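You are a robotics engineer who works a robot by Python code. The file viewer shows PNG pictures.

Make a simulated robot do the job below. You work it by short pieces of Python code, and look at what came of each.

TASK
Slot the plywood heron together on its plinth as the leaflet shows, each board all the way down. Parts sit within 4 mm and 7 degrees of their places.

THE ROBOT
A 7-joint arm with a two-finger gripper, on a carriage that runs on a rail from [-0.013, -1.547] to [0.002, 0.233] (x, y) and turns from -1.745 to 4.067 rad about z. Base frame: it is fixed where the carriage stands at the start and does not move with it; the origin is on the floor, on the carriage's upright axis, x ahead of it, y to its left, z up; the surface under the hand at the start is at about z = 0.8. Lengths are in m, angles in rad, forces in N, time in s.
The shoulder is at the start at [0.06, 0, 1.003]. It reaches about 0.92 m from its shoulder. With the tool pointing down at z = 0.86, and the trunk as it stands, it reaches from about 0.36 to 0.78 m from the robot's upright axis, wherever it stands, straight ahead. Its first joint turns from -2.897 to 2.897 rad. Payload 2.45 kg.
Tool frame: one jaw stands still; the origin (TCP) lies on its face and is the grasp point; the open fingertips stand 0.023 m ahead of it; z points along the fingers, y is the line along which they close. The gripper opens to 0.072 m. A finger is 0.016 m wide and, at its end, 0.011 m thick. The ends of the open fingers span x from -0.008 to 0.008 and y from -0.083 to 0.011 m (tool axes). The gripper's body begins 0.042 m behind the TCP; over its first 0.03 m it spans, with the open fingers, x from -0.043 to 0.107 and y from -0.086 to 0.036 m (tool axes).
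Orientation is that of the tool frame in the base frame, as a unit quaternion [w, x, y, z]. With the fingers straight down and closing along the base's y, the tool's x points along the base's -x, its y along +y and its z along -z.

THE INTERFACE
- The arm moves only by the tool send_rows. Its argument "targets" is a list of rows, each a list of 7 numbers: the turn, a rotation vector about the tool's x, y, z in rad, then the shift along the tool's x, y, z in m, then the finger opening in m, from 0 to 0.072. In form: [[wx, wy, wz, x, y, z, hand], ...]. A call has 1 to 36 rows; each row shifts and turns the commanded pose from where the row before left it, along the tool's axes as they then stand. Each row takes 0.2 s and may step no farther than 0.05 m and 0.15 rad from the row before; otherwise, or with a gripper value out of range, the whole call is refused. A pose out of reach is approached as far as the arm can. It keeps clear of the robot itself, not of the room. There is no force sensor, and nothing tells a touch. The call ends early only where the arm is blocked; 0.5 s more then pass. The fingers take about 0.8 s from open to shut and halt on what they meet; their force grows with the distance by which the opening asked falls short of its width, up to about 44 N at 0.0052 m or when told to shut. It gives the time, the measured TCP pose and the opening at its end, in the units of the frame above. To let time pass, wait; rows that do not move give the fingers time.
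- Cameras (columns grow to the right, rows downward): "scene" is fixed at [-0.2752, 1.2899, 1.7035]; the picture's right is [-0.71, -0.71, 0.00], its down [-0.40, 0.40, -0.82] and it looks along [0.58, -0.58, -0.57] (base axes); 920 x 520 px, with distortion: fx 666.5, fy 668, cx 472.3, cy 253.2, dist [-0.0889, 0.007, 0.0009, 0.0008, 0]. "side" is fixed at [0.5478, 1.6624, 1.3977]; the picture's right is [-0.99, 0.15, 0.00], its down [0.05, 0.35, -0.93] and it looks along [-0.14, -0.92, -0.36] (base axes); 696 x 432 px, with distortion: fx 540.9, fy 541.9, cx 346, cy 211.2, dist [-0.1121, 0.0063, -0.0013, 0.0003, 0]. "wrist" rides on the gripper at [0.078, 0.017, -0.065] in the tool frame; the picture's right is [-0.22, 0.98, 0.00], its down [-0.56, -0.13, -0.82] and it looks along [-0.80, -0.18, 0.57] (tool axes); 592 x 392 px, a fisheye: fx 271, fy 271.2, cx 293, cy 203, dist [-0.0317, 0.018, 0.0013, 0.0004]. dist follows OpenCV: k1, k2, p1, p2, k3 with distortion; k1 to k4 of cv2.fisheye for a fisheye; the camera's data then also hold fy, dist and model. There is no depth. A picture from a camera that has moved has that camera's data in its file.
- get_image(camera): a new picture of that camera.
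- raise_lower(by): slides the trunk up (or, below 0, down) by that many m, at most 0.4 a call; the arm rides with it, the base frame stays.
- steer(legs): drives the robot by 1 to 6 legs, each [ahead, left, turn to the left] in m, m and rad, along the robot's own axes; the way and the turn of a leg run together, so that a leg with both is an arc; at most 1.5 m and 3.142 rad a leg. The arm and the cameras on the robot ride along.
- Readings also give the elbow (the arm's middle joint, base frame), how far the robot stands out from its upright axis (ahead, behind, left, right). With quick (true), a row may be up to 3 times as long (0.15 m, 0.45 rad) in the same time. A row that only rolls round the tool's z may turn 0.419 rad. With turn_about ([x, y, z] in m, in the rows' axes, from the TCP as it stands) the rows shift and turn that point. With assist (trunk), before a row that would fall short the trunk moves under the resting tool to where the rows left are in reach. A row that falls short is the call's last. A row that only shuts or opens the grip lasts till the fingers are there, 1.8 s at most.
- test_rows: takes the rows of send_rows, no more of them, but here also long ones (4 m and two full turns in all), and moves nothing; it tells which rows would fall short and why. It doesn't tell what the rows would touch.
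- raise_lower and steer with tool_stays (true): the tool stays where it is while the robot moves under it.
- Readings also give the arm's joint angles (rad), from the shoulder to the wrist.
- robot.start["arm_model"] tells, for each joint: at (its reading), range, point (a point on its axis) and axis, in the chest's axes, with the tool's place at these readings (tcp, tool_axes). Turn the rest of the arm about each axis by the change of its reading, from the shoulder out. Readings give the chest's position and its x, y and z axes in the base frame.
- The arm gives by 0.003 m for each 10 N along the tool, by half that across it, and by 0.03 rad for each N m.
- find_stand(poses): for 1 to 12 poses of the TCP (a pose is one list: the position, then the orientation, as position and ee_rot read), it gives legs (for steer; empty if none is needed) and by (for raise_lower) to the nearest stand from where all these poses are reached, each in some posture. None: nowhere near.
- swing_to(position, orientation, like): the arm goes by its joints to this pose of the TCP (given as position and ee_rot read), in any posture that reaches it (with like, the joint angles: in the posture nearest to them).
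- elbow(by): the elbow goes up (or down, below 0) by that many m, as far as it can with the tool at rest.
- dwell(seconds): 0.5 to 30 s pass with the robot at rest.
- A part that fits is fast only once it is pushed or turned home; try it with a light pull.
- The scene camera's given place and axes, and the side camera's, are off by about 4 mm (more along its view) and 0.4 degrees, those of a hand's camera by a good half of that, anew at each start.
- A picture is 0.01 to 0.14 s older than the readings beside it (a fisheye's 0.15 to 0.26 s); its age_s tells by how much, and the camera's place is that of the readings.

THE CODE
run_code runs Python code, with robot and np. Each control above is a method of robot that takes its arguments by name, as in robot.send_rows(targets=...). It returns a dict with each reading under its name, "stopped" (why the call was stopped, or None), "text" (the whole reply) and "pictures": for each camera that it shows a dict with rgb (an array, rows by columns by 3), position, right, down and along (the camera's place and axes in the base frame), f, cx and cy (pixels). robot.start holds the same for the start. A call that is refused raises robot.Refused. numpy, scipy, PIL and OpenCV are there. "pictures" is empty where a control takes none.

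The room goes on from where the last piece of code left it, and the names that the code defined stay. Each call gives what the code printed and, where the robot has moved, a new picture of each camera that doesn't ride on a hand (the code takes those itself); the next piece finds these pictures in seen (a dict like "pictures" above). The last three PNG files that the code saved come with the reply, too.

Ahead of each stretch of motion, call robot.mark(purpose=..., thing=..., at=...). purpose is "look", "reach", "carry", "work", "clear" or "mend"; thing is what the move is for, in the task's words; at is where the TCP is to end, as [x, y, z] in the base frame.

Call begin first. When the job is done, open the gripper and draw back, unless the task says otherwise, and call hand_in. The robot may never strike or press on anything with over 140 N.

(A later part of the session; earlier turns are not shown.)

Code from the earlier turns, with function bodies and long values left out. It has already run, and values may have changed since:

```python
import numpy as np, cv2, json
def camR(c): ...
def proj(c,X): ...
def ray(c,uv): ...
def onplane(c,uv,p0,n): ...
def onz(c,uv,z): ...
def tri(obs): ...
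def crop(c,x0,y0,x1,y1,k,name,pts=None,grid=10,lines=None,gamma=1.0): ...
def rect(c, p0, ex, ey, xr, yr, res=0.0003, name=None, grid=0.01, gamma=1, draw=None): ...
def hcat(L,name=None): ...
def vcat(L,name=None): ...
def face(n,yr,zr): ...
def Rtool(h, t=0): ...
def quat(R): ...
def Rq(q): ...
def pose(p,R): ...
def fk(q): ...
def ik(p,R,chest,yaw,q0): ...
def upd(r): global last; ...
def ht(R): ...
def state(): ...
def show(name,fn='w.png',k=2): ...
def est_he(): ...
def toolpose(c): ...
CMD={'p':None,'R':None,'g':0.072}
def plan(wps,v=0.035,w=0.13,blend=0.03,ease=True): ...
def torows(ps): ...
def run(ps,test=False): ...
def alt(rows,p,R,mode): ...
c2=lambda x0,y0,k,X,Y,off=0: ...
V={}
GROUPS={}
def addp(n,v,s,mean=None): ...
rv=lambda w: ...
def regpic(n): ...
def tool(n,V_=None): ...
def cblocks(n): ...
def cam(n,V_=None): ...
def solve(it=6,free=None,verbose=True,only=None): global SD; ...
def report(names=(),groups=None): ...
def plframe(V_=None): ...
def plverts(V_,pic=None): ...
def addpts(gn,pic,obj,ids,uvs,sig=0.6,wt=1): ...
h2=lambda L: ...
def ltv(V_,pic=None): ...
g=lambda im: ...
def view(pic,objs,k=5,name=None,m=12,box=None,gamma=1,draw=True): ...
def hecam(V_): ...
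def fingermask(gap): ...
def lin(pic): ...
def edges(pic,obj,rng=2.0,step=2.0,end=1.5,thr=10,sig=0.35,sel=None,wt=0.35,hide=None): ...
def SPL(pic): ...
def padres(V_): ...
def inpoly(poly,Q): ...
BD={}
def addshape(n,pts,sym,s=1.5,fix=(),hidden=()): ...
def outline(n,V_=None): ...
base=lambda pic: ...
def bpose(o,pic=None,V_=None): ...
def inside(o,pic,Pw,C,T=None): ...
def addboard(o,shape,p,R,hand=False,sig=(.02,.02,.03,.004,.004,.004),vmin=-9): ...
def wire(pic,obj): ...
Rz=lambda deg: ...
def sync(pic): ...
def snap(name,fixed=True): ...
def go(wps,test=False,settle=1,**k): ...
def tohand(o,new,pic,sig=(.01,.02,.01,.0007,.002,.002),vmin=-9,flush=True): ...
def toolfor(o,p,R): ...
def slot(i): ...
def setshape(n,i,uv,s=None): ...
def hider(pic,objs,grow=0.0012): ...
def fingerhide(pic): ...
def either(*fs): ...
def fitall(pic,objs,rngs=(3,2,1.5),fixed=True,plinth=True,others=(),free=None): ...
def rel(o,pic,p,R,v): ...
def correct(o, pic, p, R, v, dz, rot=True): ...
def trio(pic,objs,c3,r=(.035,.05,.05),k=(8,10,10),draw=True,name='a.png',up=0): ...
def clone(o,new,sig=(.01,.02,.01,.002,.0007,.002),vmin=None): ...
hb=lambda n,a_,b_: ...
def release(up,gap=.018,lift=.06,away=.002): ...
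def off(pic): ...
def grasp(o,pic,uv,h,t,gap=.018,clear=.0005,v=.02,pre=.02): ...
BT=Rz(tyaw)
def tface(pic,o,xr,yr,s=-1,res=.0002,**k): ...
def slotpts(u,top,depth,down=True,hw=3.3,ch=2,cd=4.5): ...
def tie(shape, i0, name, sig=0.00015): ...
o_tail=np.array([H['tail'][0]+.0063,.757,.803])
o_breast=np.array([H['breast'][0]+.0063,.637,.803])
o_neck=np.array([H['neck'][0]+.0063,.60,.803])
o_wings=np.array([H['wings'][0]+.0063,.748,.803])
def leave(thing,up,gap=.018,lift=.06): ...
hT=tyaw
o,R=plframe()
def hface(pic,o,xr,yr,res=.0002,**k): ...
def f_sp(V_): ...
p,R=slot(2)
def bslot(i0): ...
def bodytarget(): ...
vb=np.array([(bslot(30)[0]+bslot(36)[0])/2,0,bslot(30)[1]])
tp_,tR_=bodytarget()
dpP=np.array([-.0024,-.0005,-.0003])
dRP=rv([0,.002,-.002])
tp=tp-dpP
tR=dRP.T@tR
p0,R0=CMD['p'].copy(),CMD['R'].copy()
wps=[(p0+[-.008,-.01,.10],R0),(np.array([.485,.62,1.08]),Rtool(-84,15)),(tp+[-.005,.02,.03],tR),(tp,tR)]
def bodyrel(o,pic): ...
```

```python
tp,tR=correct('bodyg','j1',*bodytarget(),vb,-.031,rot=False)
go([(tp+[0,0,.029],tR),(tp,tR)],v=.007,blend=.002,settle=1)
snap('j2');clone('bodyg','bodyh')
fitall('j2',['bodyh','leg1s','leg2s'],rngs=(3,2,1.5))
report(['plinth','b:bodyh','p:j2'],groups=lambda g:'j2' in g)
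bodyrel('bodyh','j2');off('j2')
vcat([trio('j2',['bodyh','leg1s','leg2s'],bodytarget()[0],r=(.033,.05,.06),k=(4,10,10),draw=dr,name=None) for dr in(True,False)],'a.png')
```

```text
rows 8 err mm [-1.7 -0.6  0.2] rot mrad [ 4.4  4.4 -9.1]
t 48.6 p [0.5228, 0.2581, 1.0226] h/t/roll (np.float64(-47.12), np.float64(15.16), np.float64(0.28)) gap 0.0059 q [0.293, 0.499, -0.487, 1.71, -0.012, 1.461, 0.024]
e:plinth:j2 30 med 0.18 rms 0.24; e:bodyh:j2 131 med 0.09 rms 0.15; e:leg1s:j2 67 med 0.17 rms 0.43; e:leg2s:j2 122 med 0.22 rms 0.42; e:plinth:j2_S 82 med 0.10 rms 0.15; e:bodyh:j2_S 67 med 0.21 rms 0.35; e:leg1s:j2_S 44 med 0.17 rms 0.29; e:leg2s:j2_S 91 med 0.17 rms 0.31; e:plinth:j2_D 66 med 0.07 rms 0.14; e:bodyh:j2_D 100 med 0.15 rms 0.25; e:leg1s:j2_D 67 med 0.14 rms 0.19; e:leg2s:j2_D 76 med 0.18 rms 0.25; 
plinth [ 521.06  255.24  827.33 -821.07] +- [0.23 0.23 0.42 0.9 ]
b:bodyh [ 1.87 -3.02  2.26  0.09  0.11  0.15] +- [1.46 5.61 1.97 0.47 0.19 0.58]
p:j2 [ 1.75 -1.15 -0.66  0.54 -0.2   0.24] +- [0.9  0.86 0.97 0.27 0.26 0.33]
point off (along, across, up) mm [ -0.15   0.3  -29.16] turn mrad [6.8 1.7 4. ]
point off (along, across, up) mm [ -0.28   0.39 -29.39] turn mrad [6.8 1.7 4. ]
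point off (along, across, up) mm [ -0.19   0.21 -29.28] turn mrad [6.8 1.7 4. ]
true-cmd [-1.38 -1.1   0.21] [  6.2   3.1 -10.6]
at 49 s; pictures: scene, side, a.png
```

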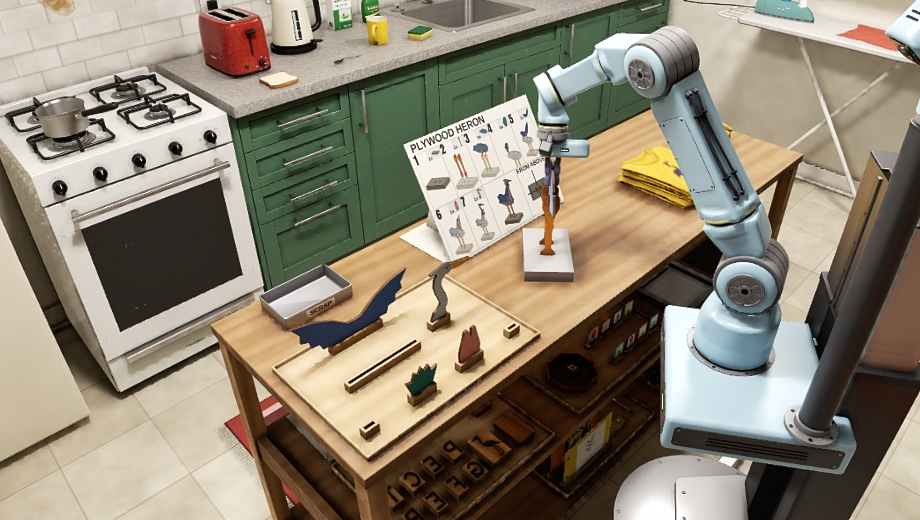

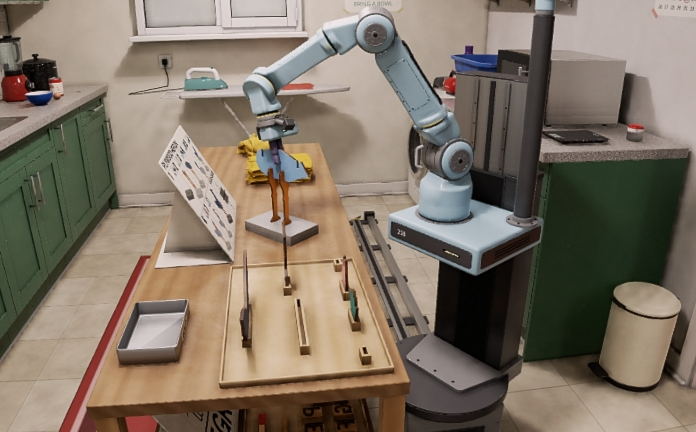

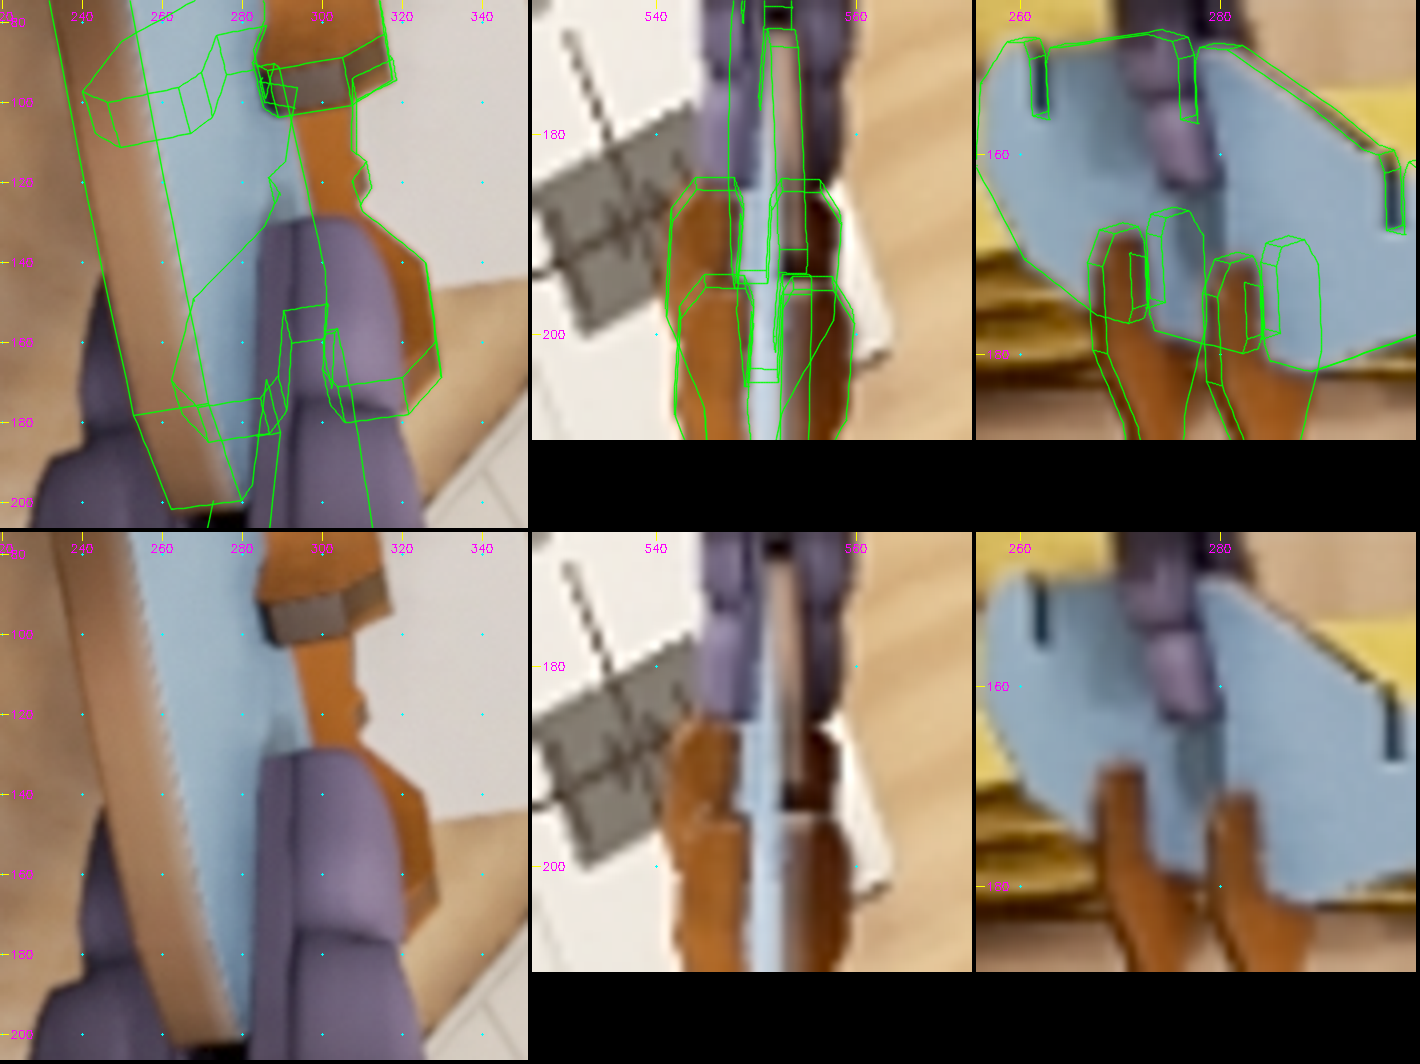

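```python
robot.mark(purpose='work',thing='body',at=[float(v) for v in tool('j2')[0]-[0,0,.014]])
go([(CMD['p']+[0,0,-.018],CMD['R'])],v=.005,settle=2)
snap('j3');clone('bodyh','bodyp')
fitall('j3',['bodyp','leg1s','leg2s'],rngs=(3,2,1.5))
report(['plinth','b:bodyp','p:j3'],groups=lambda g:'j3' in g)
bodyrel('bodyp','j3');off('j3');print(outline('leg')[0],bslot(30))
vcat([trio('j3',['bodyp','leg1s','leg2s'],bodytarget()[0],r=(.033,.05,.06),k=(4,10,10),draw=dr,name=None) for dr in(True,False)],'a.png')
hcat([tface('l3',o_tail,(-.045,.045),(-.005,.1),s=1,res=.00016),tface('p3',o_tail,(-.045,.045),(-.005,.1),s=1,res=.00016)],'b.png')
vcat([tface(n,o_wings,(-.15,.15),(-.005,.12),res=.00024) for n in('i3_S','p2')],'c.png')
```

```text
rows 8 err mm [-0.5 -0.4  4.5] rot mrad [ 1.7  0.6 -0.2]
t 50.3 p [0.524, 0.2583, 1.0089] h/t/roll (np.float64(-46.61), np.float64(14.91), np.float64(0.34)) gap 0.0059 q [0.274, 0.524, -0.51, 1.731, 0.028, 1.422, 0.005]
e:plinth:j3 30 med 0.25 rms 0.59; e:bodyp:j3 132 med 0.09 rms 0.20; e:leg1s:j3 55 med 0.29 rms 0.44; e:leg2s:j3 142 med 0.24 rms 0.48; e:plinth:j3_S 82 med 0.12 rms 0.16; e:bodyp:j3_S 66 med 0.40 rms 0.39; e:leg1s:j3_S 37 med 0.21 rms 0.29; e:leg2s:j3_S 86 med 0.21 rms 0.31; e:plinth:j3_D 66 med 0.06 rms 0.13; e:bodyp:j3_D 99 med 0.15 rms 0.23; e:leg1s:j3_D 69 med 0.16 rms 0.24; e:leg2s:j3_D 69 med 0.15 rms 0.25; 
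plinth [ 521.09  255.17  827.29 -821.14] +- [0.22 0.22 0.41 0.88]
b:bodyp [-0.58 -4.37  1.43  0.12  0.06 -0.27] +- [1.4  5.33 1.99 0.42 0.19 0.55]
p:j3 [ 2.58  0.68 -2.89  0.28 -0.43  0.  ] +- [0.91 0.86 0.93 0.25 0.24 0.3 ]
point off (along, across, up) mm [ -0.11   0.44 -42.86] turn mrad [ 5.8 -3.9  7.9]
point off (along, across, up) mm [ -0.25   0.61 -43.1 ] turn mrad [ 5.8 -3.9  7.9]
point off (along, across, up) mm [ -0.12   0.26 -43.06] turn mrad [ 5.8 -3.9  7.9]
true-cmd [-1.42 -0.9   4.21] [ 5.   2.6 -3. ]
[ 0.00339544 -0.02348751] (np.float64(0.021953982901650255), np.float64(0.0019226793672453806), np.float64(0.022211777343862968))
at 50 s; pictures: scene, side, a.png, b.png, c.png
```

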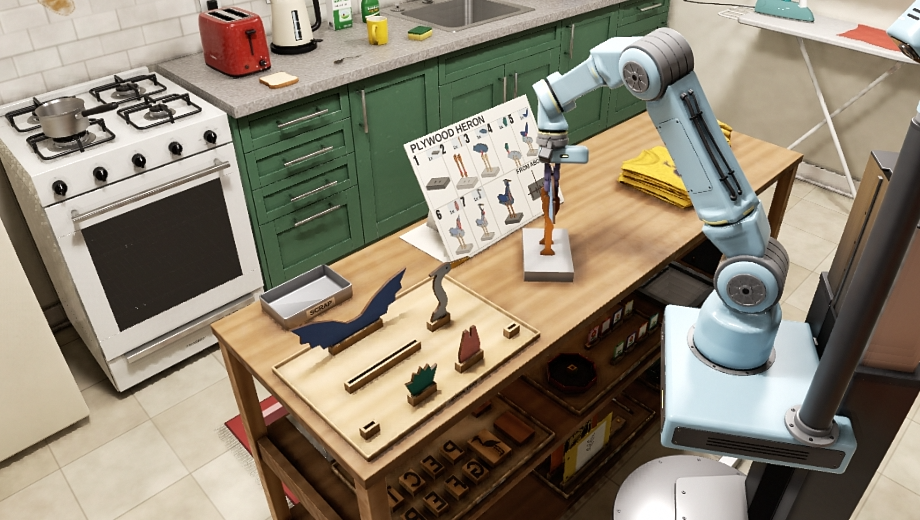

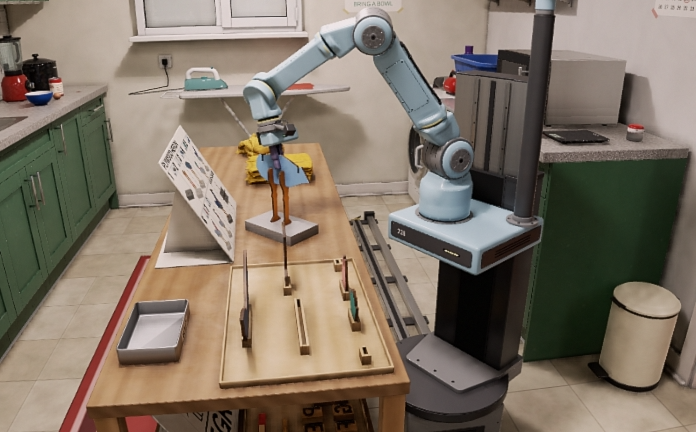

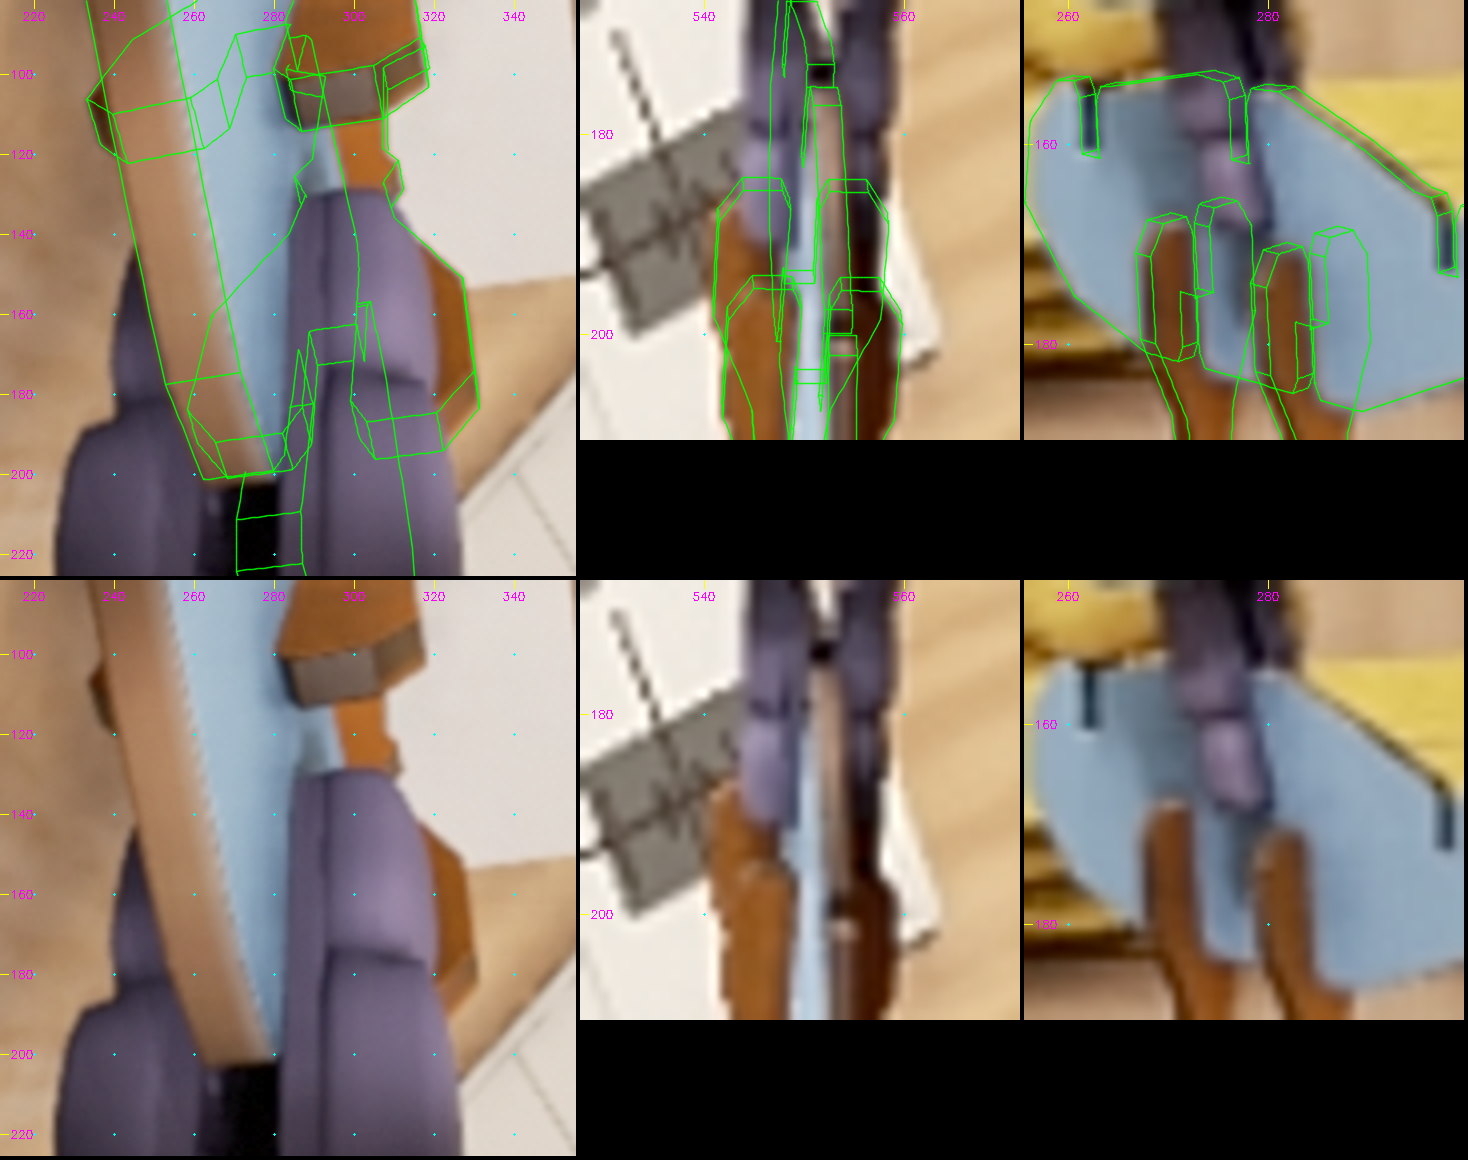

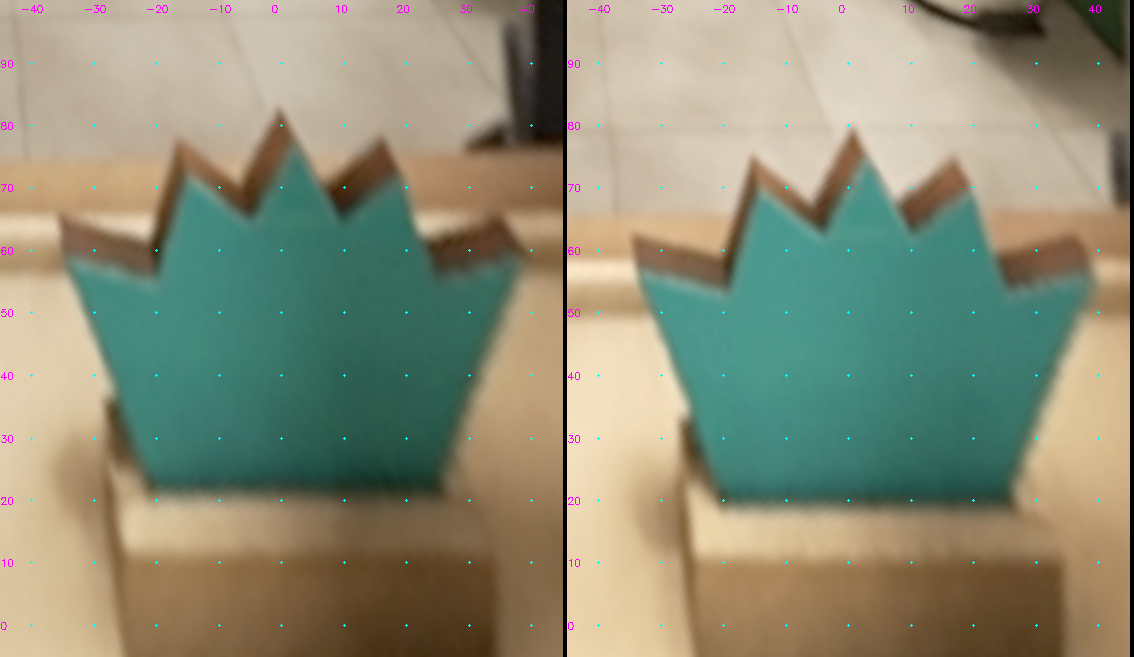

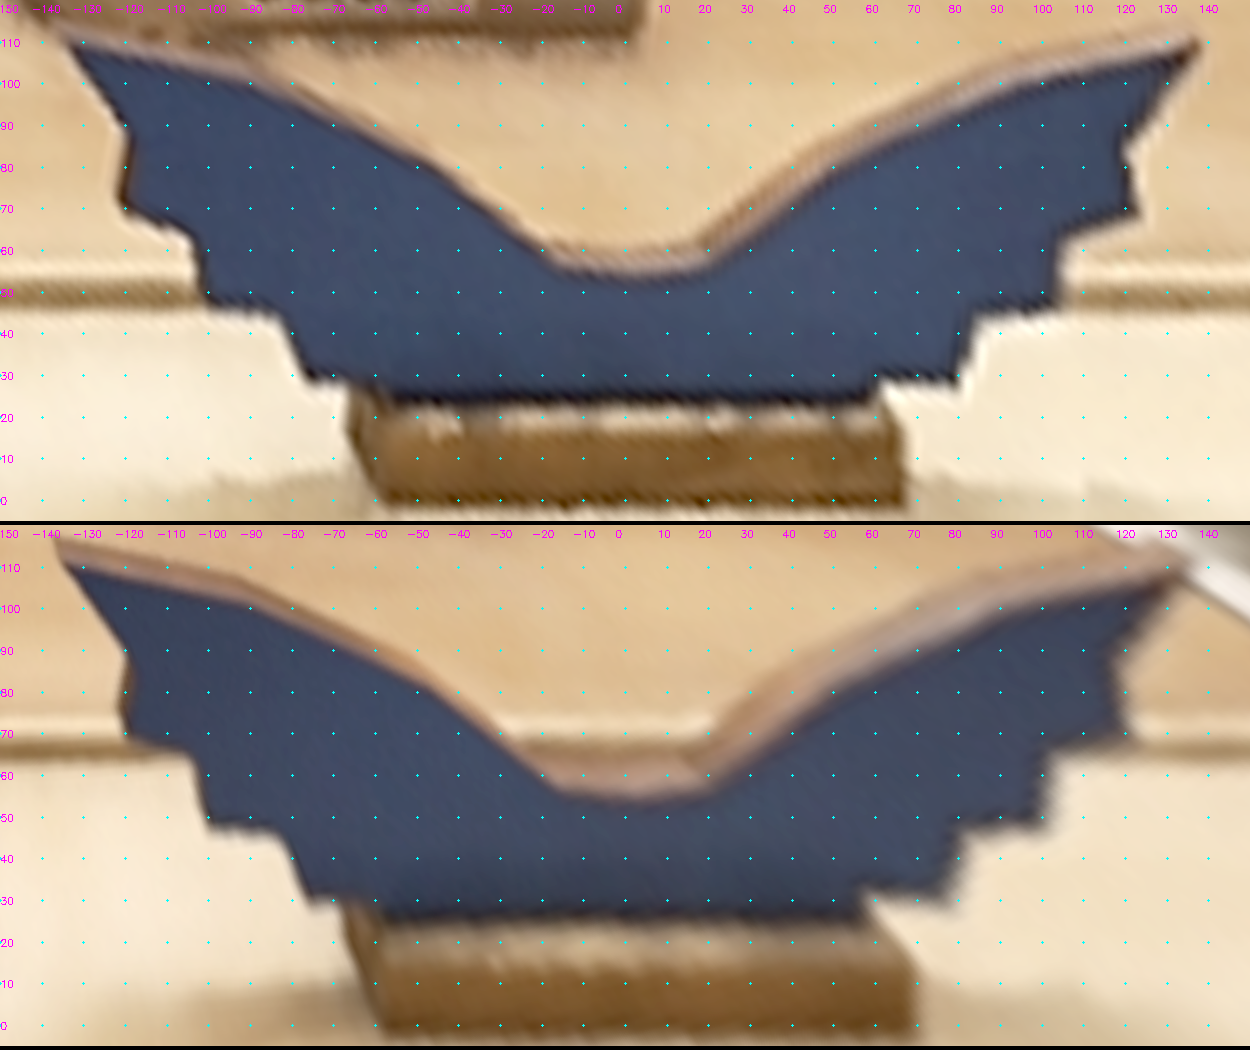

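```python
for k in [k for k in GROUPS if k.startswith(('e:leg1s:j3','e:leg2s:j3'))]: del GROUPS[k]
hs=lambda v0:[(5.2,v0),(3.25,v0+4.5),(3.25,v0+20)]
addshape('tail',[(0.02,77),(7.2,65),(17,72),(22,55),(37,58.5),(22,22),(15,2)]+hs(2),True,fix=[(0,0),(7,0),(8,0),(9,0)])
addshape('wings',[(0.02,53.5),(18,55),(48,78),(92,99.5),(135,108),(119,86),(121,69),(103,64),(102,46),(83,44),(78,28),(60,28),(54,14),(20,2)]+hs(2),True,fix=[(0,0),(14,0),(15,0),(16,0)])
addshape('breast',[(3.25,71),(3.25,87),(5.2,91.5),(13,91.5),(26,42),(25,24),(14,2)]+hs(2),True,fix=[(0,0),(1,0),(2,0),(7,0),(8,0),(9,0)])
npts=np.array([(-18,2),(-18,24),(-9,42),(5,52),(5,63),(-3,82),(-8,102),(-7,120),(-1,134),(-16,135),(4,141),(18,144),(36,137),(88,129.5),(36,126),(20,122),(11,112),(11,100),(19,84),(25,66),(23,48),(20,42),(22,24),(22,2)]+slotpts(2,2,20,False),float)-[2,0]
addshape('neck',npts,False,s=2);tie('neck',24,'n')
sg=(.005,.001,.005,.002,.002,.0007)
addboard('tailt','tail',o_tail+BT[:,0]*.0025,BT,sig=sg,vmin=.024)
addboard('wingst','wings',o_wings+BT[:,0]*.002,BT,sig=sg,vmin=.025)
addboard('breastt','breast',o_breast+BT[:,0]*.001,BT,sig=sg,vmin=.024)
addboard('neckt','neck',o_neck+BT[:,0]*.002,BT,sig=sg,vmin=.024)
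USE={'tailt':['j3_S','j3_D','l3','p3','w2'],'wingst':['j3_S','j3_D','p2','g2','p3','l3'],'breastt':['j3_S','j3_D','l3','w2'],'neckt':['j3_S','j3_D','w2','w3','w4','p2']}
for rg in(3,2,1.5,1.2):
    for o_,L in USE.items():
        for n in L: edges(n,o_,rng=rg*(.6 if n[-2]=='_' else 1),step=1.5,end=1.0)
    solve(2)
report(['b:'+o_ for o_ in USE],groups=lambda g:any(o_ in g for o_ in USE))
for o_ in USE: print(o_,bpose(o_)[0].round(4),(V['s:'+BD[o_]['shape']].reshape(-1,2)*1000).round(1).tolist())
vcat([hcat([view('j3_S',['tailt'],8,m=4,gamma=.8),view('p3',['tailt'],4,m=4,gamma=.8),view('j3_S',['breastt'],8,m=4,gamma=.8),view('w2',['breastt'],6,m=4,gamma=.8)]),hcat([view('j3_S',['neckt'],7,m=4,gamma=.8),view('w3',['neckt'],5,m=4,gamma=.8),view('w2',['neckt'],5,m=4,gamma=.8)])],'a.png')
hcat([view('j3_S',['wingst'],7,m=4,gamma=.8),view('p2',['wingst'],4,m=4,gamma=.8)],'b.png')
```

```text
e:tailt:j3_S 78 med 0.08 rms 0.18; e:tailt:j3_D 41 med 0.41 rms 0.43; e:tailt:l3 223 med 0.18 rms 0.31; e:tailt:p3 240 med 0.22 rms 0.30; e:tailt:w2 81 med 0.23 rms 0.45; e:wingst:j3_S 240 med 0.14 rms 0.21; e:wingst:j3_D 96 med 0.35 rms 0.40; e:wingst:p2 369 med 0.09 rms 0.28; e:wingst:g2 391 med 0.10 rms 0.25; e:wingst:p3 387 med 0.08 rms 0.20; e:wingst:l3 164 med 0.37 rms 0.50; e:breastt:j3_S 67 med 0.12 rms 0.21; e:breastt:j3_D 53 med 0.27 rms 0.33; e:breastt:l3 54 med 0.09 rms 0.16; e:breastt:w2 96 med 0.11 rms 0.26; e:neckt:j3_S 140 med 0.19 rms 0.30; e:neckt:j3_D 83 med 0.30 rms 0.34; e:neckt:w2 186 med 0.24 rms 0.42; e:neckt:w3 246 med 0.28 rms 0.46; e:neckt:w4 103 med 0.28 rms 0.49; e:neckt:p2 159 med 0.15 rms 0.37; 
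b:tailt [ 7.24 -0.03 -1.32  1.06  0.12 -0.19] +- [3.46 0.93 1.86 0.36 0.32 0.51]
b:wingst [ 5.39  0.83  1.06  1.09  0.44 -0.15] +- [1.92 0.8  0.98 0.36 0.35 0.45]
b:breastt [ 1.71  0.13 -4.19  0.89 -1.58 -0.77] +- [2.96 0.99 3.19 0.32 0.32 0.54]
b:neckt [ 0.18  0.06 -3.17  1.09  0.06 -0.53] +- [2.01 0.99 2.94 0.31 0.52 0.46]
tailt [0.3958 0.7546 0.8028] [[0.0, 77.1], [7.0, 64.0], [17.0, 71.8], [22.0, 55.1], [37.2, 58.8], [22.6, 21.8], [15.0, 2.0], [5.2, 2.0], [3.2, 6.5], [3.2, 22.0]]
wingst [0.6059 0.7464 0.8029] [[0.0, 54.4], [18.0, 56.4], [47.8, 80.6], [91.6, 100.7], [137.5, 110.7], [118.9, 84.1], [121.6, 67.9], [103.6, 61.7], [101.8, 44.9], [84.2, 42.7], [77.8, 26.9], [60.4, 27.1], [54.1, 14.0], [20.0, 2.0], [5.2, 2.0], [3.2, 6.5], [3.2, 22.0]]
breastt [0.396  0.6344 0.8022] [[3.2, 70.7], [3.2, 85.5], [5.2, 90.7], [13.9, 90.6], [27.0, 41.9], [25.3, 24.0], [14.0, 2.0], [5.2, 2.0], [3.2, 6.5], [3.2, 22.0]]
neckt [0.5216 0.5981 0.8025] [[-20.0, 2.0], [-21.2, 24.6], [-12.1, 41.8], [4.0, 50.8], [2.9, 61.9], [-5.7, 82.0], [-11.3, 102.8], [-8.9, 119.2], [-2.6, 132.7], [-19.8, 135.2], [-1.6, 142.7], [17.5, 146.1], [36.1, 139.5], [88.5, 128.5], [35.4, 125.1], [17.7, 119.8], [9.7, 112.0], [8.6, 100.5], [15.8, 83.1], [23.0, 63.9], [23.3, 48.7], [17.6, 40.4], [20.0, 24.0], [20.0, 2.0], [5.2, 2.0], [3.3, 6.5], [3.3, 22.0], [-3.3, 22.0], [-3.3, 6.5], [-5.2, 2.0]]
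at 50 s; pictures: a.png, b.png
```

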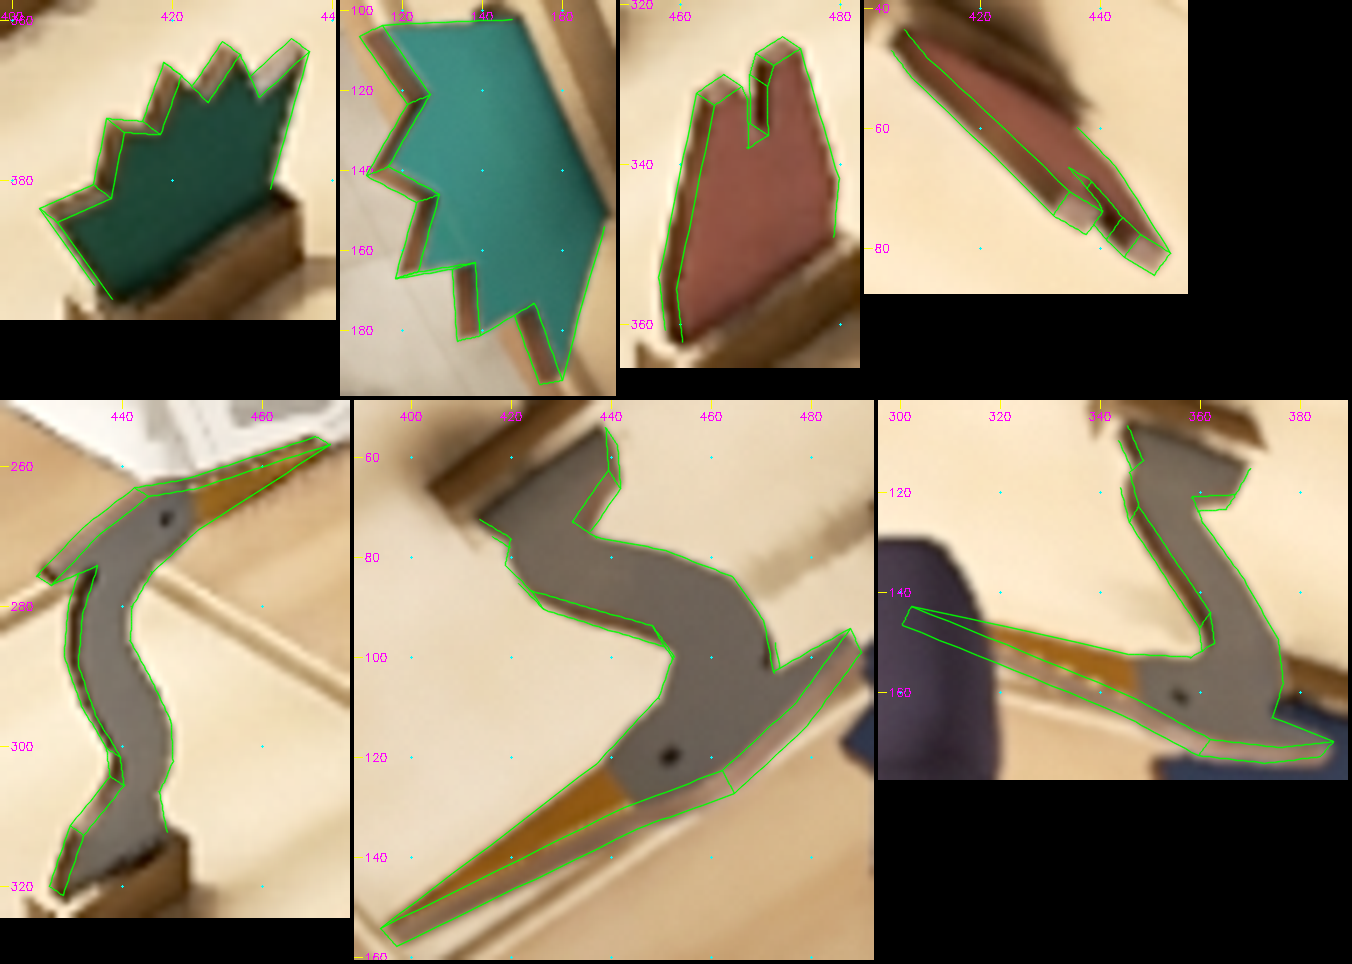

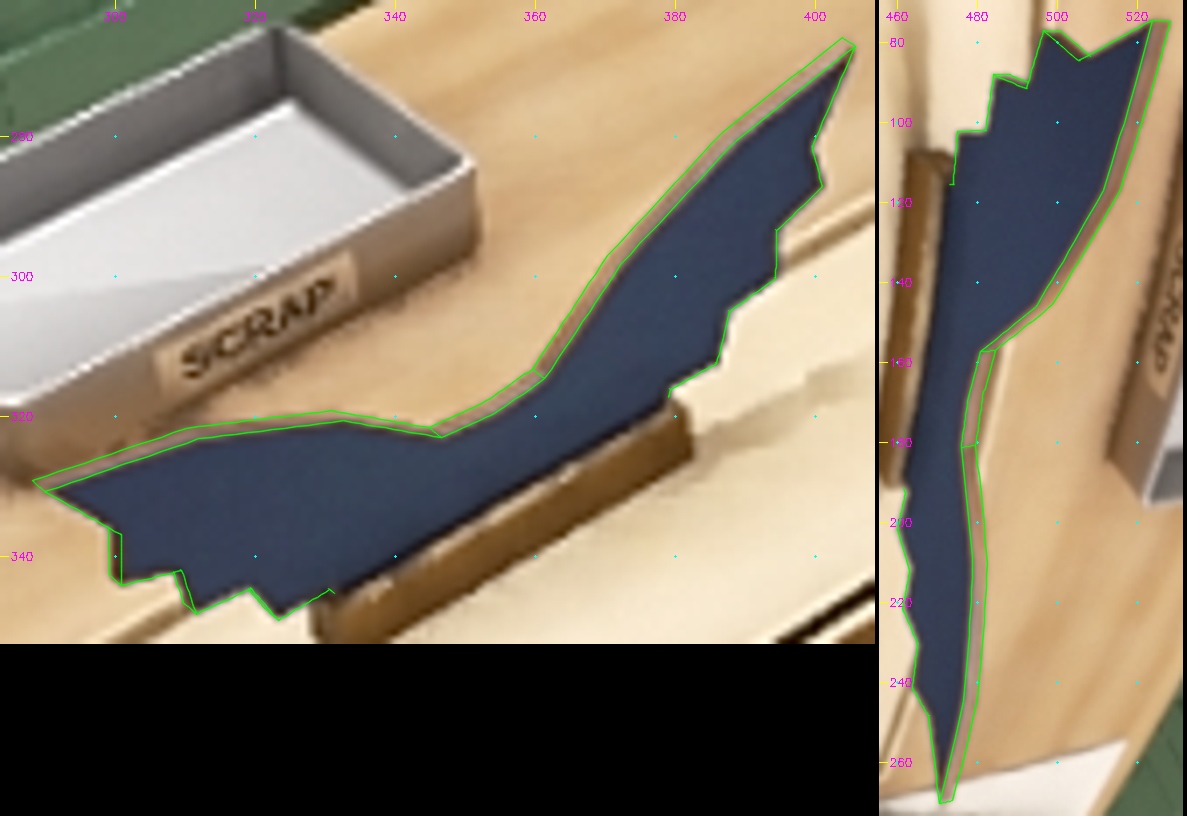

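```python
p,R=bpose('bodyp','j3');addboard('bodys','body',p,R,sig=(.02,.02,.02,.002,.002,.001))
dpT=np.array([-.0008,.0,-.0003])
tpos,tRb=bpose('tailt');gt=tpos+tRb@[.004,.003,.075]
w0=leave('body',.004,lift=.055)
robot.mark(purpose='reach',thing='tail',at=[float(v) for v in gt])
Rg=Rtool(hT,15)
wps=w0+[(np.array([.48,.42,1.06]),Rtool(-62,15),.022),(gt+[.004,-.03,.085]-dpT,Rg,.022),(gt+[.004,0,.036]-dpT,Rg,.022)]
go(wps,v=.04,blend=.02,settle=1)
snap('p4')
for rg in(4,2.5,1.5):
    edges('p4','tailt',rng=rg,step=1.5,end=1.2);edges('p4','wingst',rng=rg,step=1.5,end=1.2);solve(2)
report(['he','b:tailt','p:p4'],groups=lambda g:'p4' in g);print(bpose('tailt')[0]);off('p4')
view('p4',['tailt'],6,'b.png',m=6,gamma=.7);show('p4','a.png')
```

```text
rows 2 err mm [-1. -0. -1.] rot mrad [ 2.5  2.5 -0.1]
t 51.0 p [0.5235, 0.2587, 1.0074] h/t/roll (np.float64(-46.6), np.float64(15.01), np.float64(0.29)) gap 0.0179 q [0.274, 0.524, -0.51, 1.733, 0.028, 1.419, 0.005]
rows 19 err mm [ 0.4 -0.  -1.1] rot mrad [ 0.6  1.  -3.1]
t 55.2 p [0.4034, 0.7506, 0.913] h/t/roll (np.float64(-89.83), np.float64(15.03), np.float64(-0.06)) gap 0.0218 q [-0.674, 0.796, -0.538, 1.58, 0.559, 0.93, 1.635]
e:tailt:p4 162 med 0.17 rms 0.29; e:wingst:p4 268 med 0.10 rms 0.20; 
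he [-1.71  4.09 -5.87 -0.92  1.38  1.25] +- [0.6  0.57 0.7  0.24 0.19 0.31]
b:tailt [ 5.04 -0.15 -0.18  1.    0.21 -0.2 ] +- [2.96 0.92 1.54 0.33 0.3  0.51]
p:p4 [-1.16  0.27  0.99 -0.27 -0.28  0.34] +- [0.93 0.99 0.71 0.25 0.25 0.28]
[0.39571101 0.75471198 0.80279538]
true-cmd [-0.25 -0.19 -0.48] [-0.8  1.2 -2.1]
at 55 s; pictures: scene, side, b.png, a.png
```

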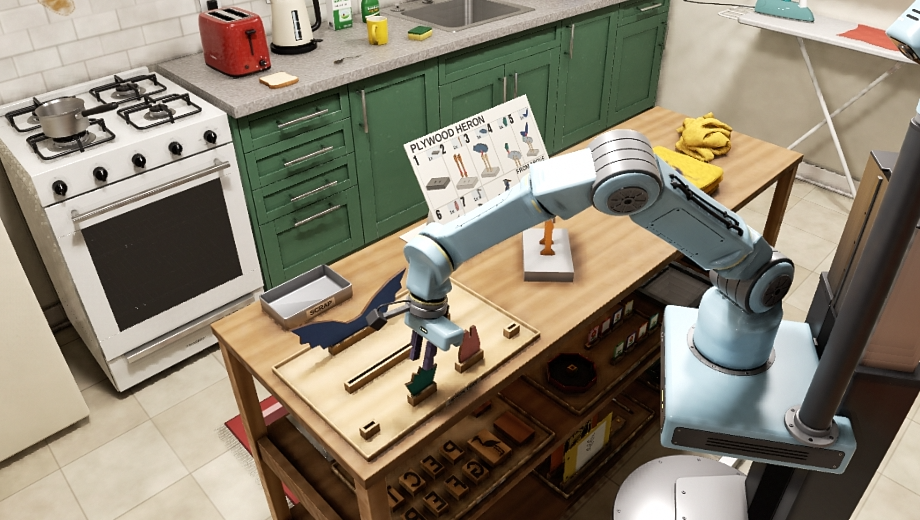

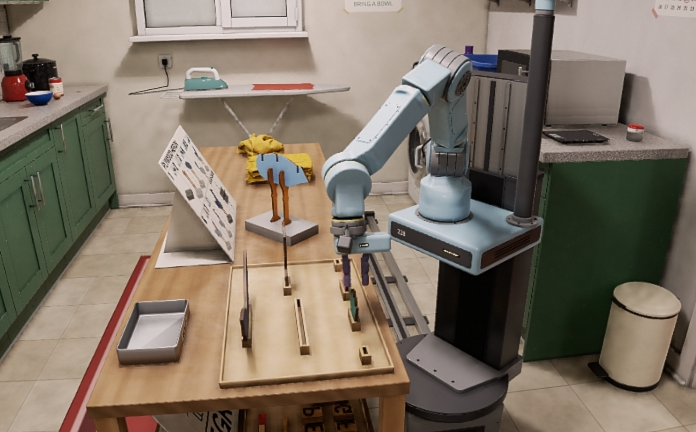

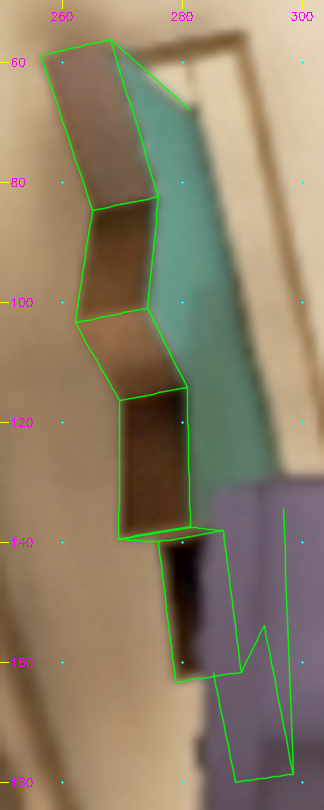

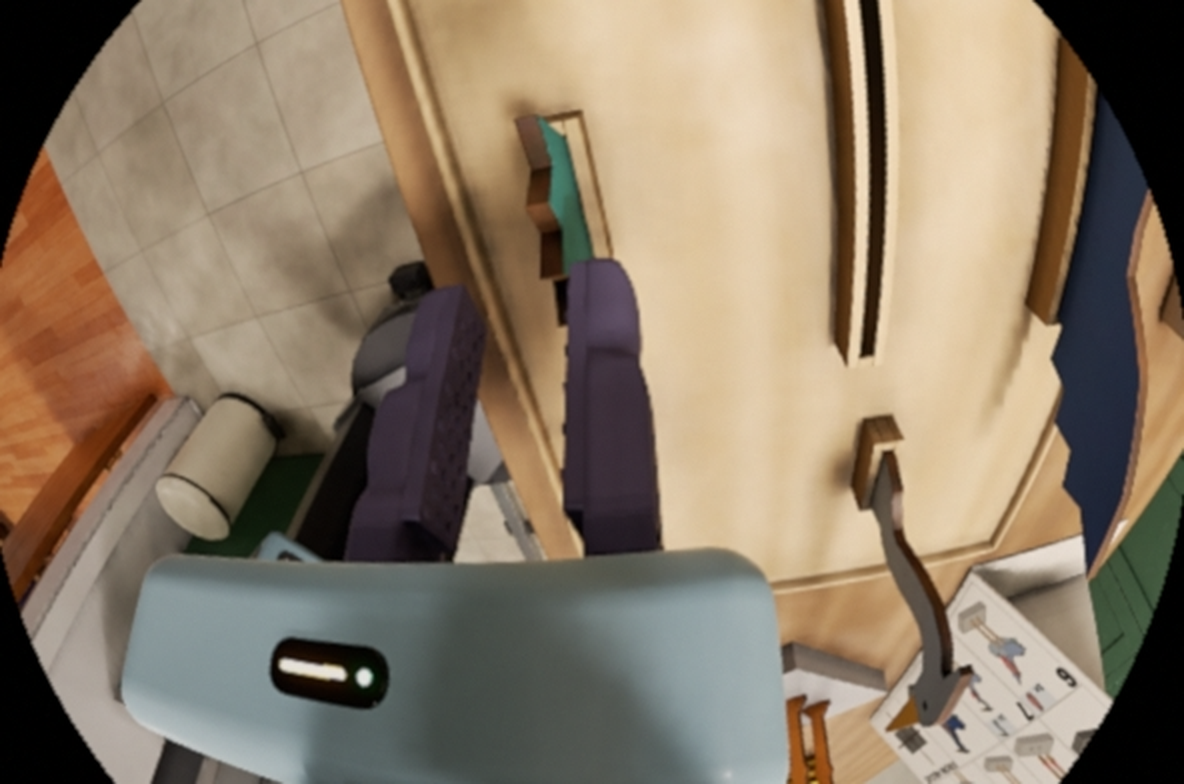

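```python
for rg in(1.5,1):
    edges('p4_D','bodys',rng=rg,step=1.5,end=1,hide=hider('p4_D',['leg1s','leg2s']));solve(2)
report(['b:bodys'],groups=lambda g:'bodys' in g)
grasp('tailt','p4',(.004,.075),hT,15,pre=.015)
snap('g4')
tohand('tailt','tailg','g4',vmin=.024)
fitall('g4',['tailg'],plinth=False,fixed=False)
report(['b:tailg'],groups=lambda g:'g4' in g);off('g4')
def cross(o,i0):
    # mouth of a top slot of the body, with the axes of the board that crosses it
    p,R=bpose(o);u,v,vb_=bslot(i0);return p+R@[u,0,v],R@Rz(-90),v-vb_
def upright(R): return Rz(np.degrees(np.arctan2(R[1,0],R[0,0])))
cp,cR,dep=cross('bodys',2);print(cp,dep)
dpP=np.array([-.002,-.0006,-.0003]);dRP=rv([.001,.002,-.003])
tp,tR=toolfor('tailg',cp+[0,0,.005-.002],upright(cR));tp=tp-dpP;tR=dRP.T@tR
p0,R0=CMD['p'].copy(),CMD['R'].copy()
robot.mark(purpose='carry',thing='tail',at=[float(v) for v in tp+dpP-[0,0,.045]])
wps=[(p0+[0,0,.05],R0),(p0+[0,-.04,.125],R0),(np.array([.425,.53,1.075]),Rtool(-110,15)),(tp+[-.006,.025,.028],tR),(tp,tR)]
go(wps,v=.036,blend=.018,settle=2)
snap('k1');show('k1','a.png')
vcat([hface(n,'tailg',(-.05,.05),(-.02,.085)) for n in('k1_S','k1_D')],'b.png')
```

```text
e:bodys:p4_D 117 med 0.13 rms 0.24; 
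b:bodys [ 3.55  5.29 -6.59  0.72 -0.5   0.6 ] +- [10.53  6.3   4.65  0.52  1.76  0.62]
true-cmd [-0.25 -0.19 -0.47] [-0.8  1.2 -2.1]
rows 6 err mm [-0.7  0.6  0.4] rot mrad [-3.   2.3 -5.2]
t 57.3 p [0.3984, 0.7515, 0.8786] h/t/roll (np.float64(-89.83), np.float64(14.87), np.float64(-0.06)) gap 0.0061 q [-0.661, 0.84, -0.501, 1.611, 0.634, 0.846, 1.609]
e:tailg:g4 111 med 0.14 rms 0.30; 
b:tailg [ 1.51 11.66  0.57  1.09 -0.   -0.73] +- [4.84 7.64 5.   0.5  0.38 0.78]
true-cmd [-0.61 -0.12 -0.58] [-2.1  2.  -5.9]
[0.47011338 0.3112734  1.00638753] 0.019698637733709792
rows 20 err mm [-1.  2. -0.] rot mrad [1.2 8.8 5.6]
t 61.4 p [0.4704, 0.3089, 1.0836] h/t/roll (np.float64(-136.55), np.float64(14.0), np.float64(-0.36)) gap 0.0061 q [-0.394, 0.246, -1.072, 1.997, 0.218, 1.08, 1.717]
at 61 s; pictures: scene, side, a.png, b.png
```

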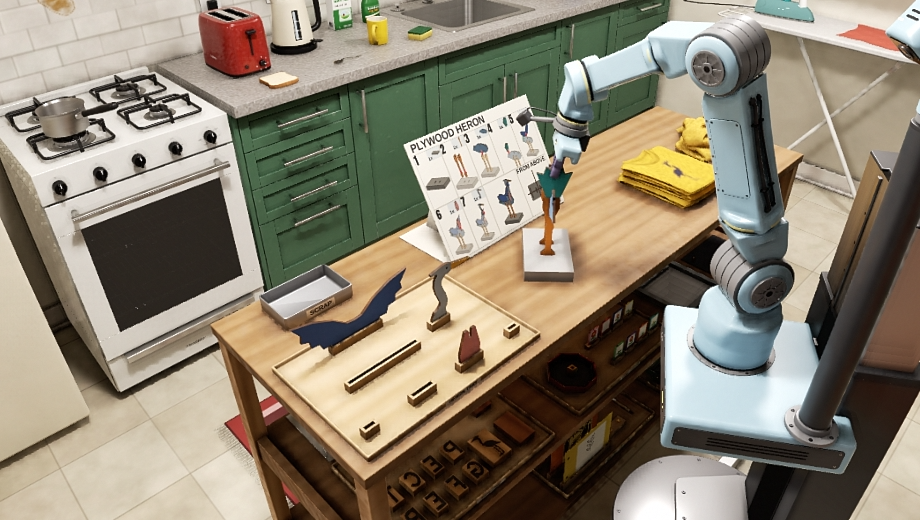

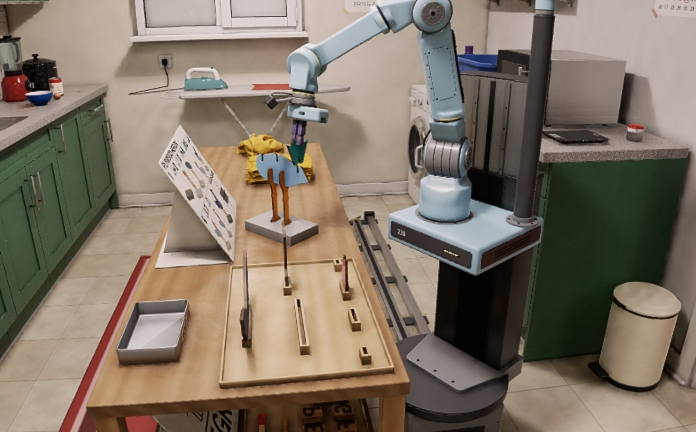

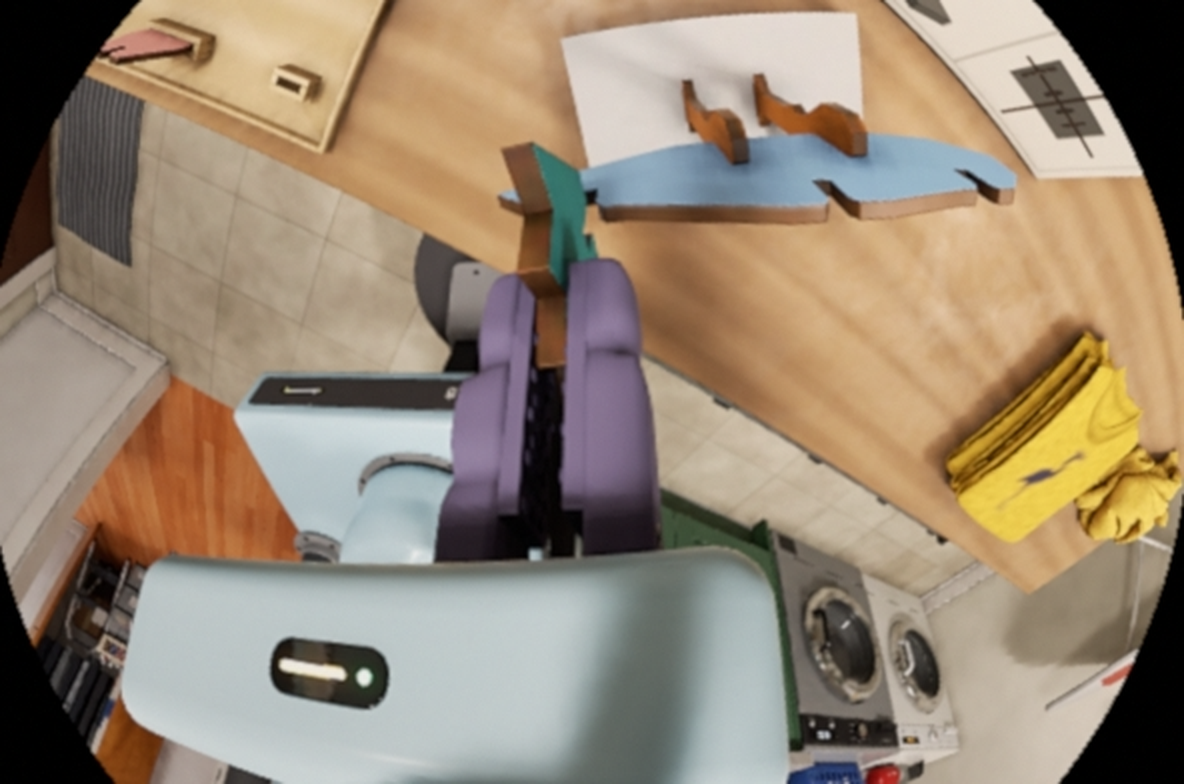

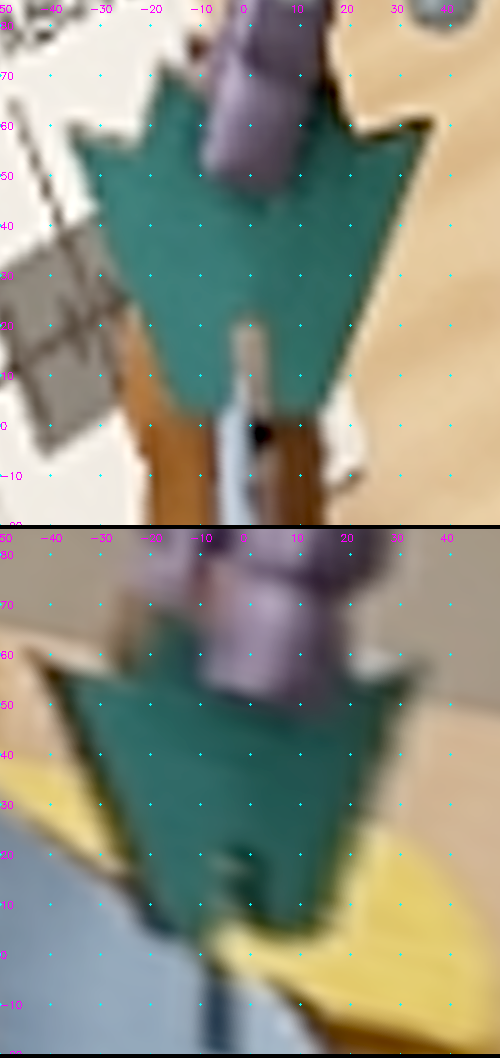

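```python
BD['tailg']['vmin']=-9
fitall('k1',['tailg','bodys','leg1s','leg2s'],rngs=(5,3,2,1.5))
report(['plinth','b:tailg','b:bodys','p:k1'],groups=lambda g:'k1' in g)
print((outline('tail')[:10]*1000).round(1).tolist())
cp,cR,dep=cross('bodys',2);print(cp,dep)
rel('tailg','k1',cp,cR,[0,0,.002]);rel('tailg','k1',cp,cR,[0,0,.022]);off('k1')
rel('bodys',None,*bodytarget(),vb)
vcat([trio('k1',['tailg','bodys'],cp,r=(.033,.05,.06),k=(4,10,10),draw=dr,name=None) for dr in(True,False)],'a.png')
view('k1',['tailg','bodys'],4,'b.png')
```

```text
e:plinth:k1 59 med 0.10 rms 0.13; e:tailg:k1 145 med 0.14 rms 0.29; e:bodys:k1 454 med 0.15 rms 0.29; e:leg1s:k1 105 med 0.17 rms 0.43; e:leg2s:k1 86 med 0.26 rms 0.47; e:plinth:k1_S 82 med 0.13 rms 0.17; e:tailg:k1_S 74 med 0.11 rms 0.26; e:bodys:k1_S 38 med 0.28 rms 0.37; e:leg1s:k1_S 38 med 0.20 rms 0.31; e:leg2s:k1_S 85 med 0.17 rms 0.31; e:plinth:k1_D 67 med 0.05 rms 0.12; e:tailg:k1_D 61 med 0.14 rms 0.23; e:bodys:k1_D 101 med 0.13 rms 0.27; e:leg1s:k1_D 70 med 0.14 rms 0.19; e:leg2s:k1_D 72 med 0.15 rms 0.21; 
plinth [ 521.06  255.28  827.64 -820.91] +- [0.21 0.21 0.32 0.79]
b:tailg [ 2.03  6.91  1.75  0.78  0.06 -0.73] +- [1.81 3.28 2.91 0.3  0.17 0.5 ]
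b:bodys [-1.62  3.36 -3.59  0.58 -1.6   0.24] +- [1.52 2.59 1.33 0.28 0.3  0.39]
p:k1 [ 0.16  0.76 -1.41  0.22  0.22  0.11] +- [0.81 0.73 0.92 0.22 0.24 0.25]
[[0.0, 77.0], [7.0, 64.0], [17.0, 71.8], [22.0, 55.0], [37.1, 58.9], [22.7, 21.8], [15.1, 2.2], [5.2, 2.4], [3.2, 7.0], [3.2, 21.5]]
[0.47001284 0.31031545 1.00578548] 0.019664286992534592
point off (along, across, up) mm [-2.19 -1.41  5.76] turn mrad [ -3.  -11.5   4.1]
point off (along, across, up) mm [-2.42 -1.35 25.76] turn mrad [ -3.  -11.5   4.1]
true-cmd [-0.86  1.29 -0.05] [-0.2  7.8  2.9]
point off (along, across, up) mm [  0.27   0.45 -42.44] turn mrad [ 1.6 -0.4 10.7]
at 61 s; pictures: a.png, b.png
```

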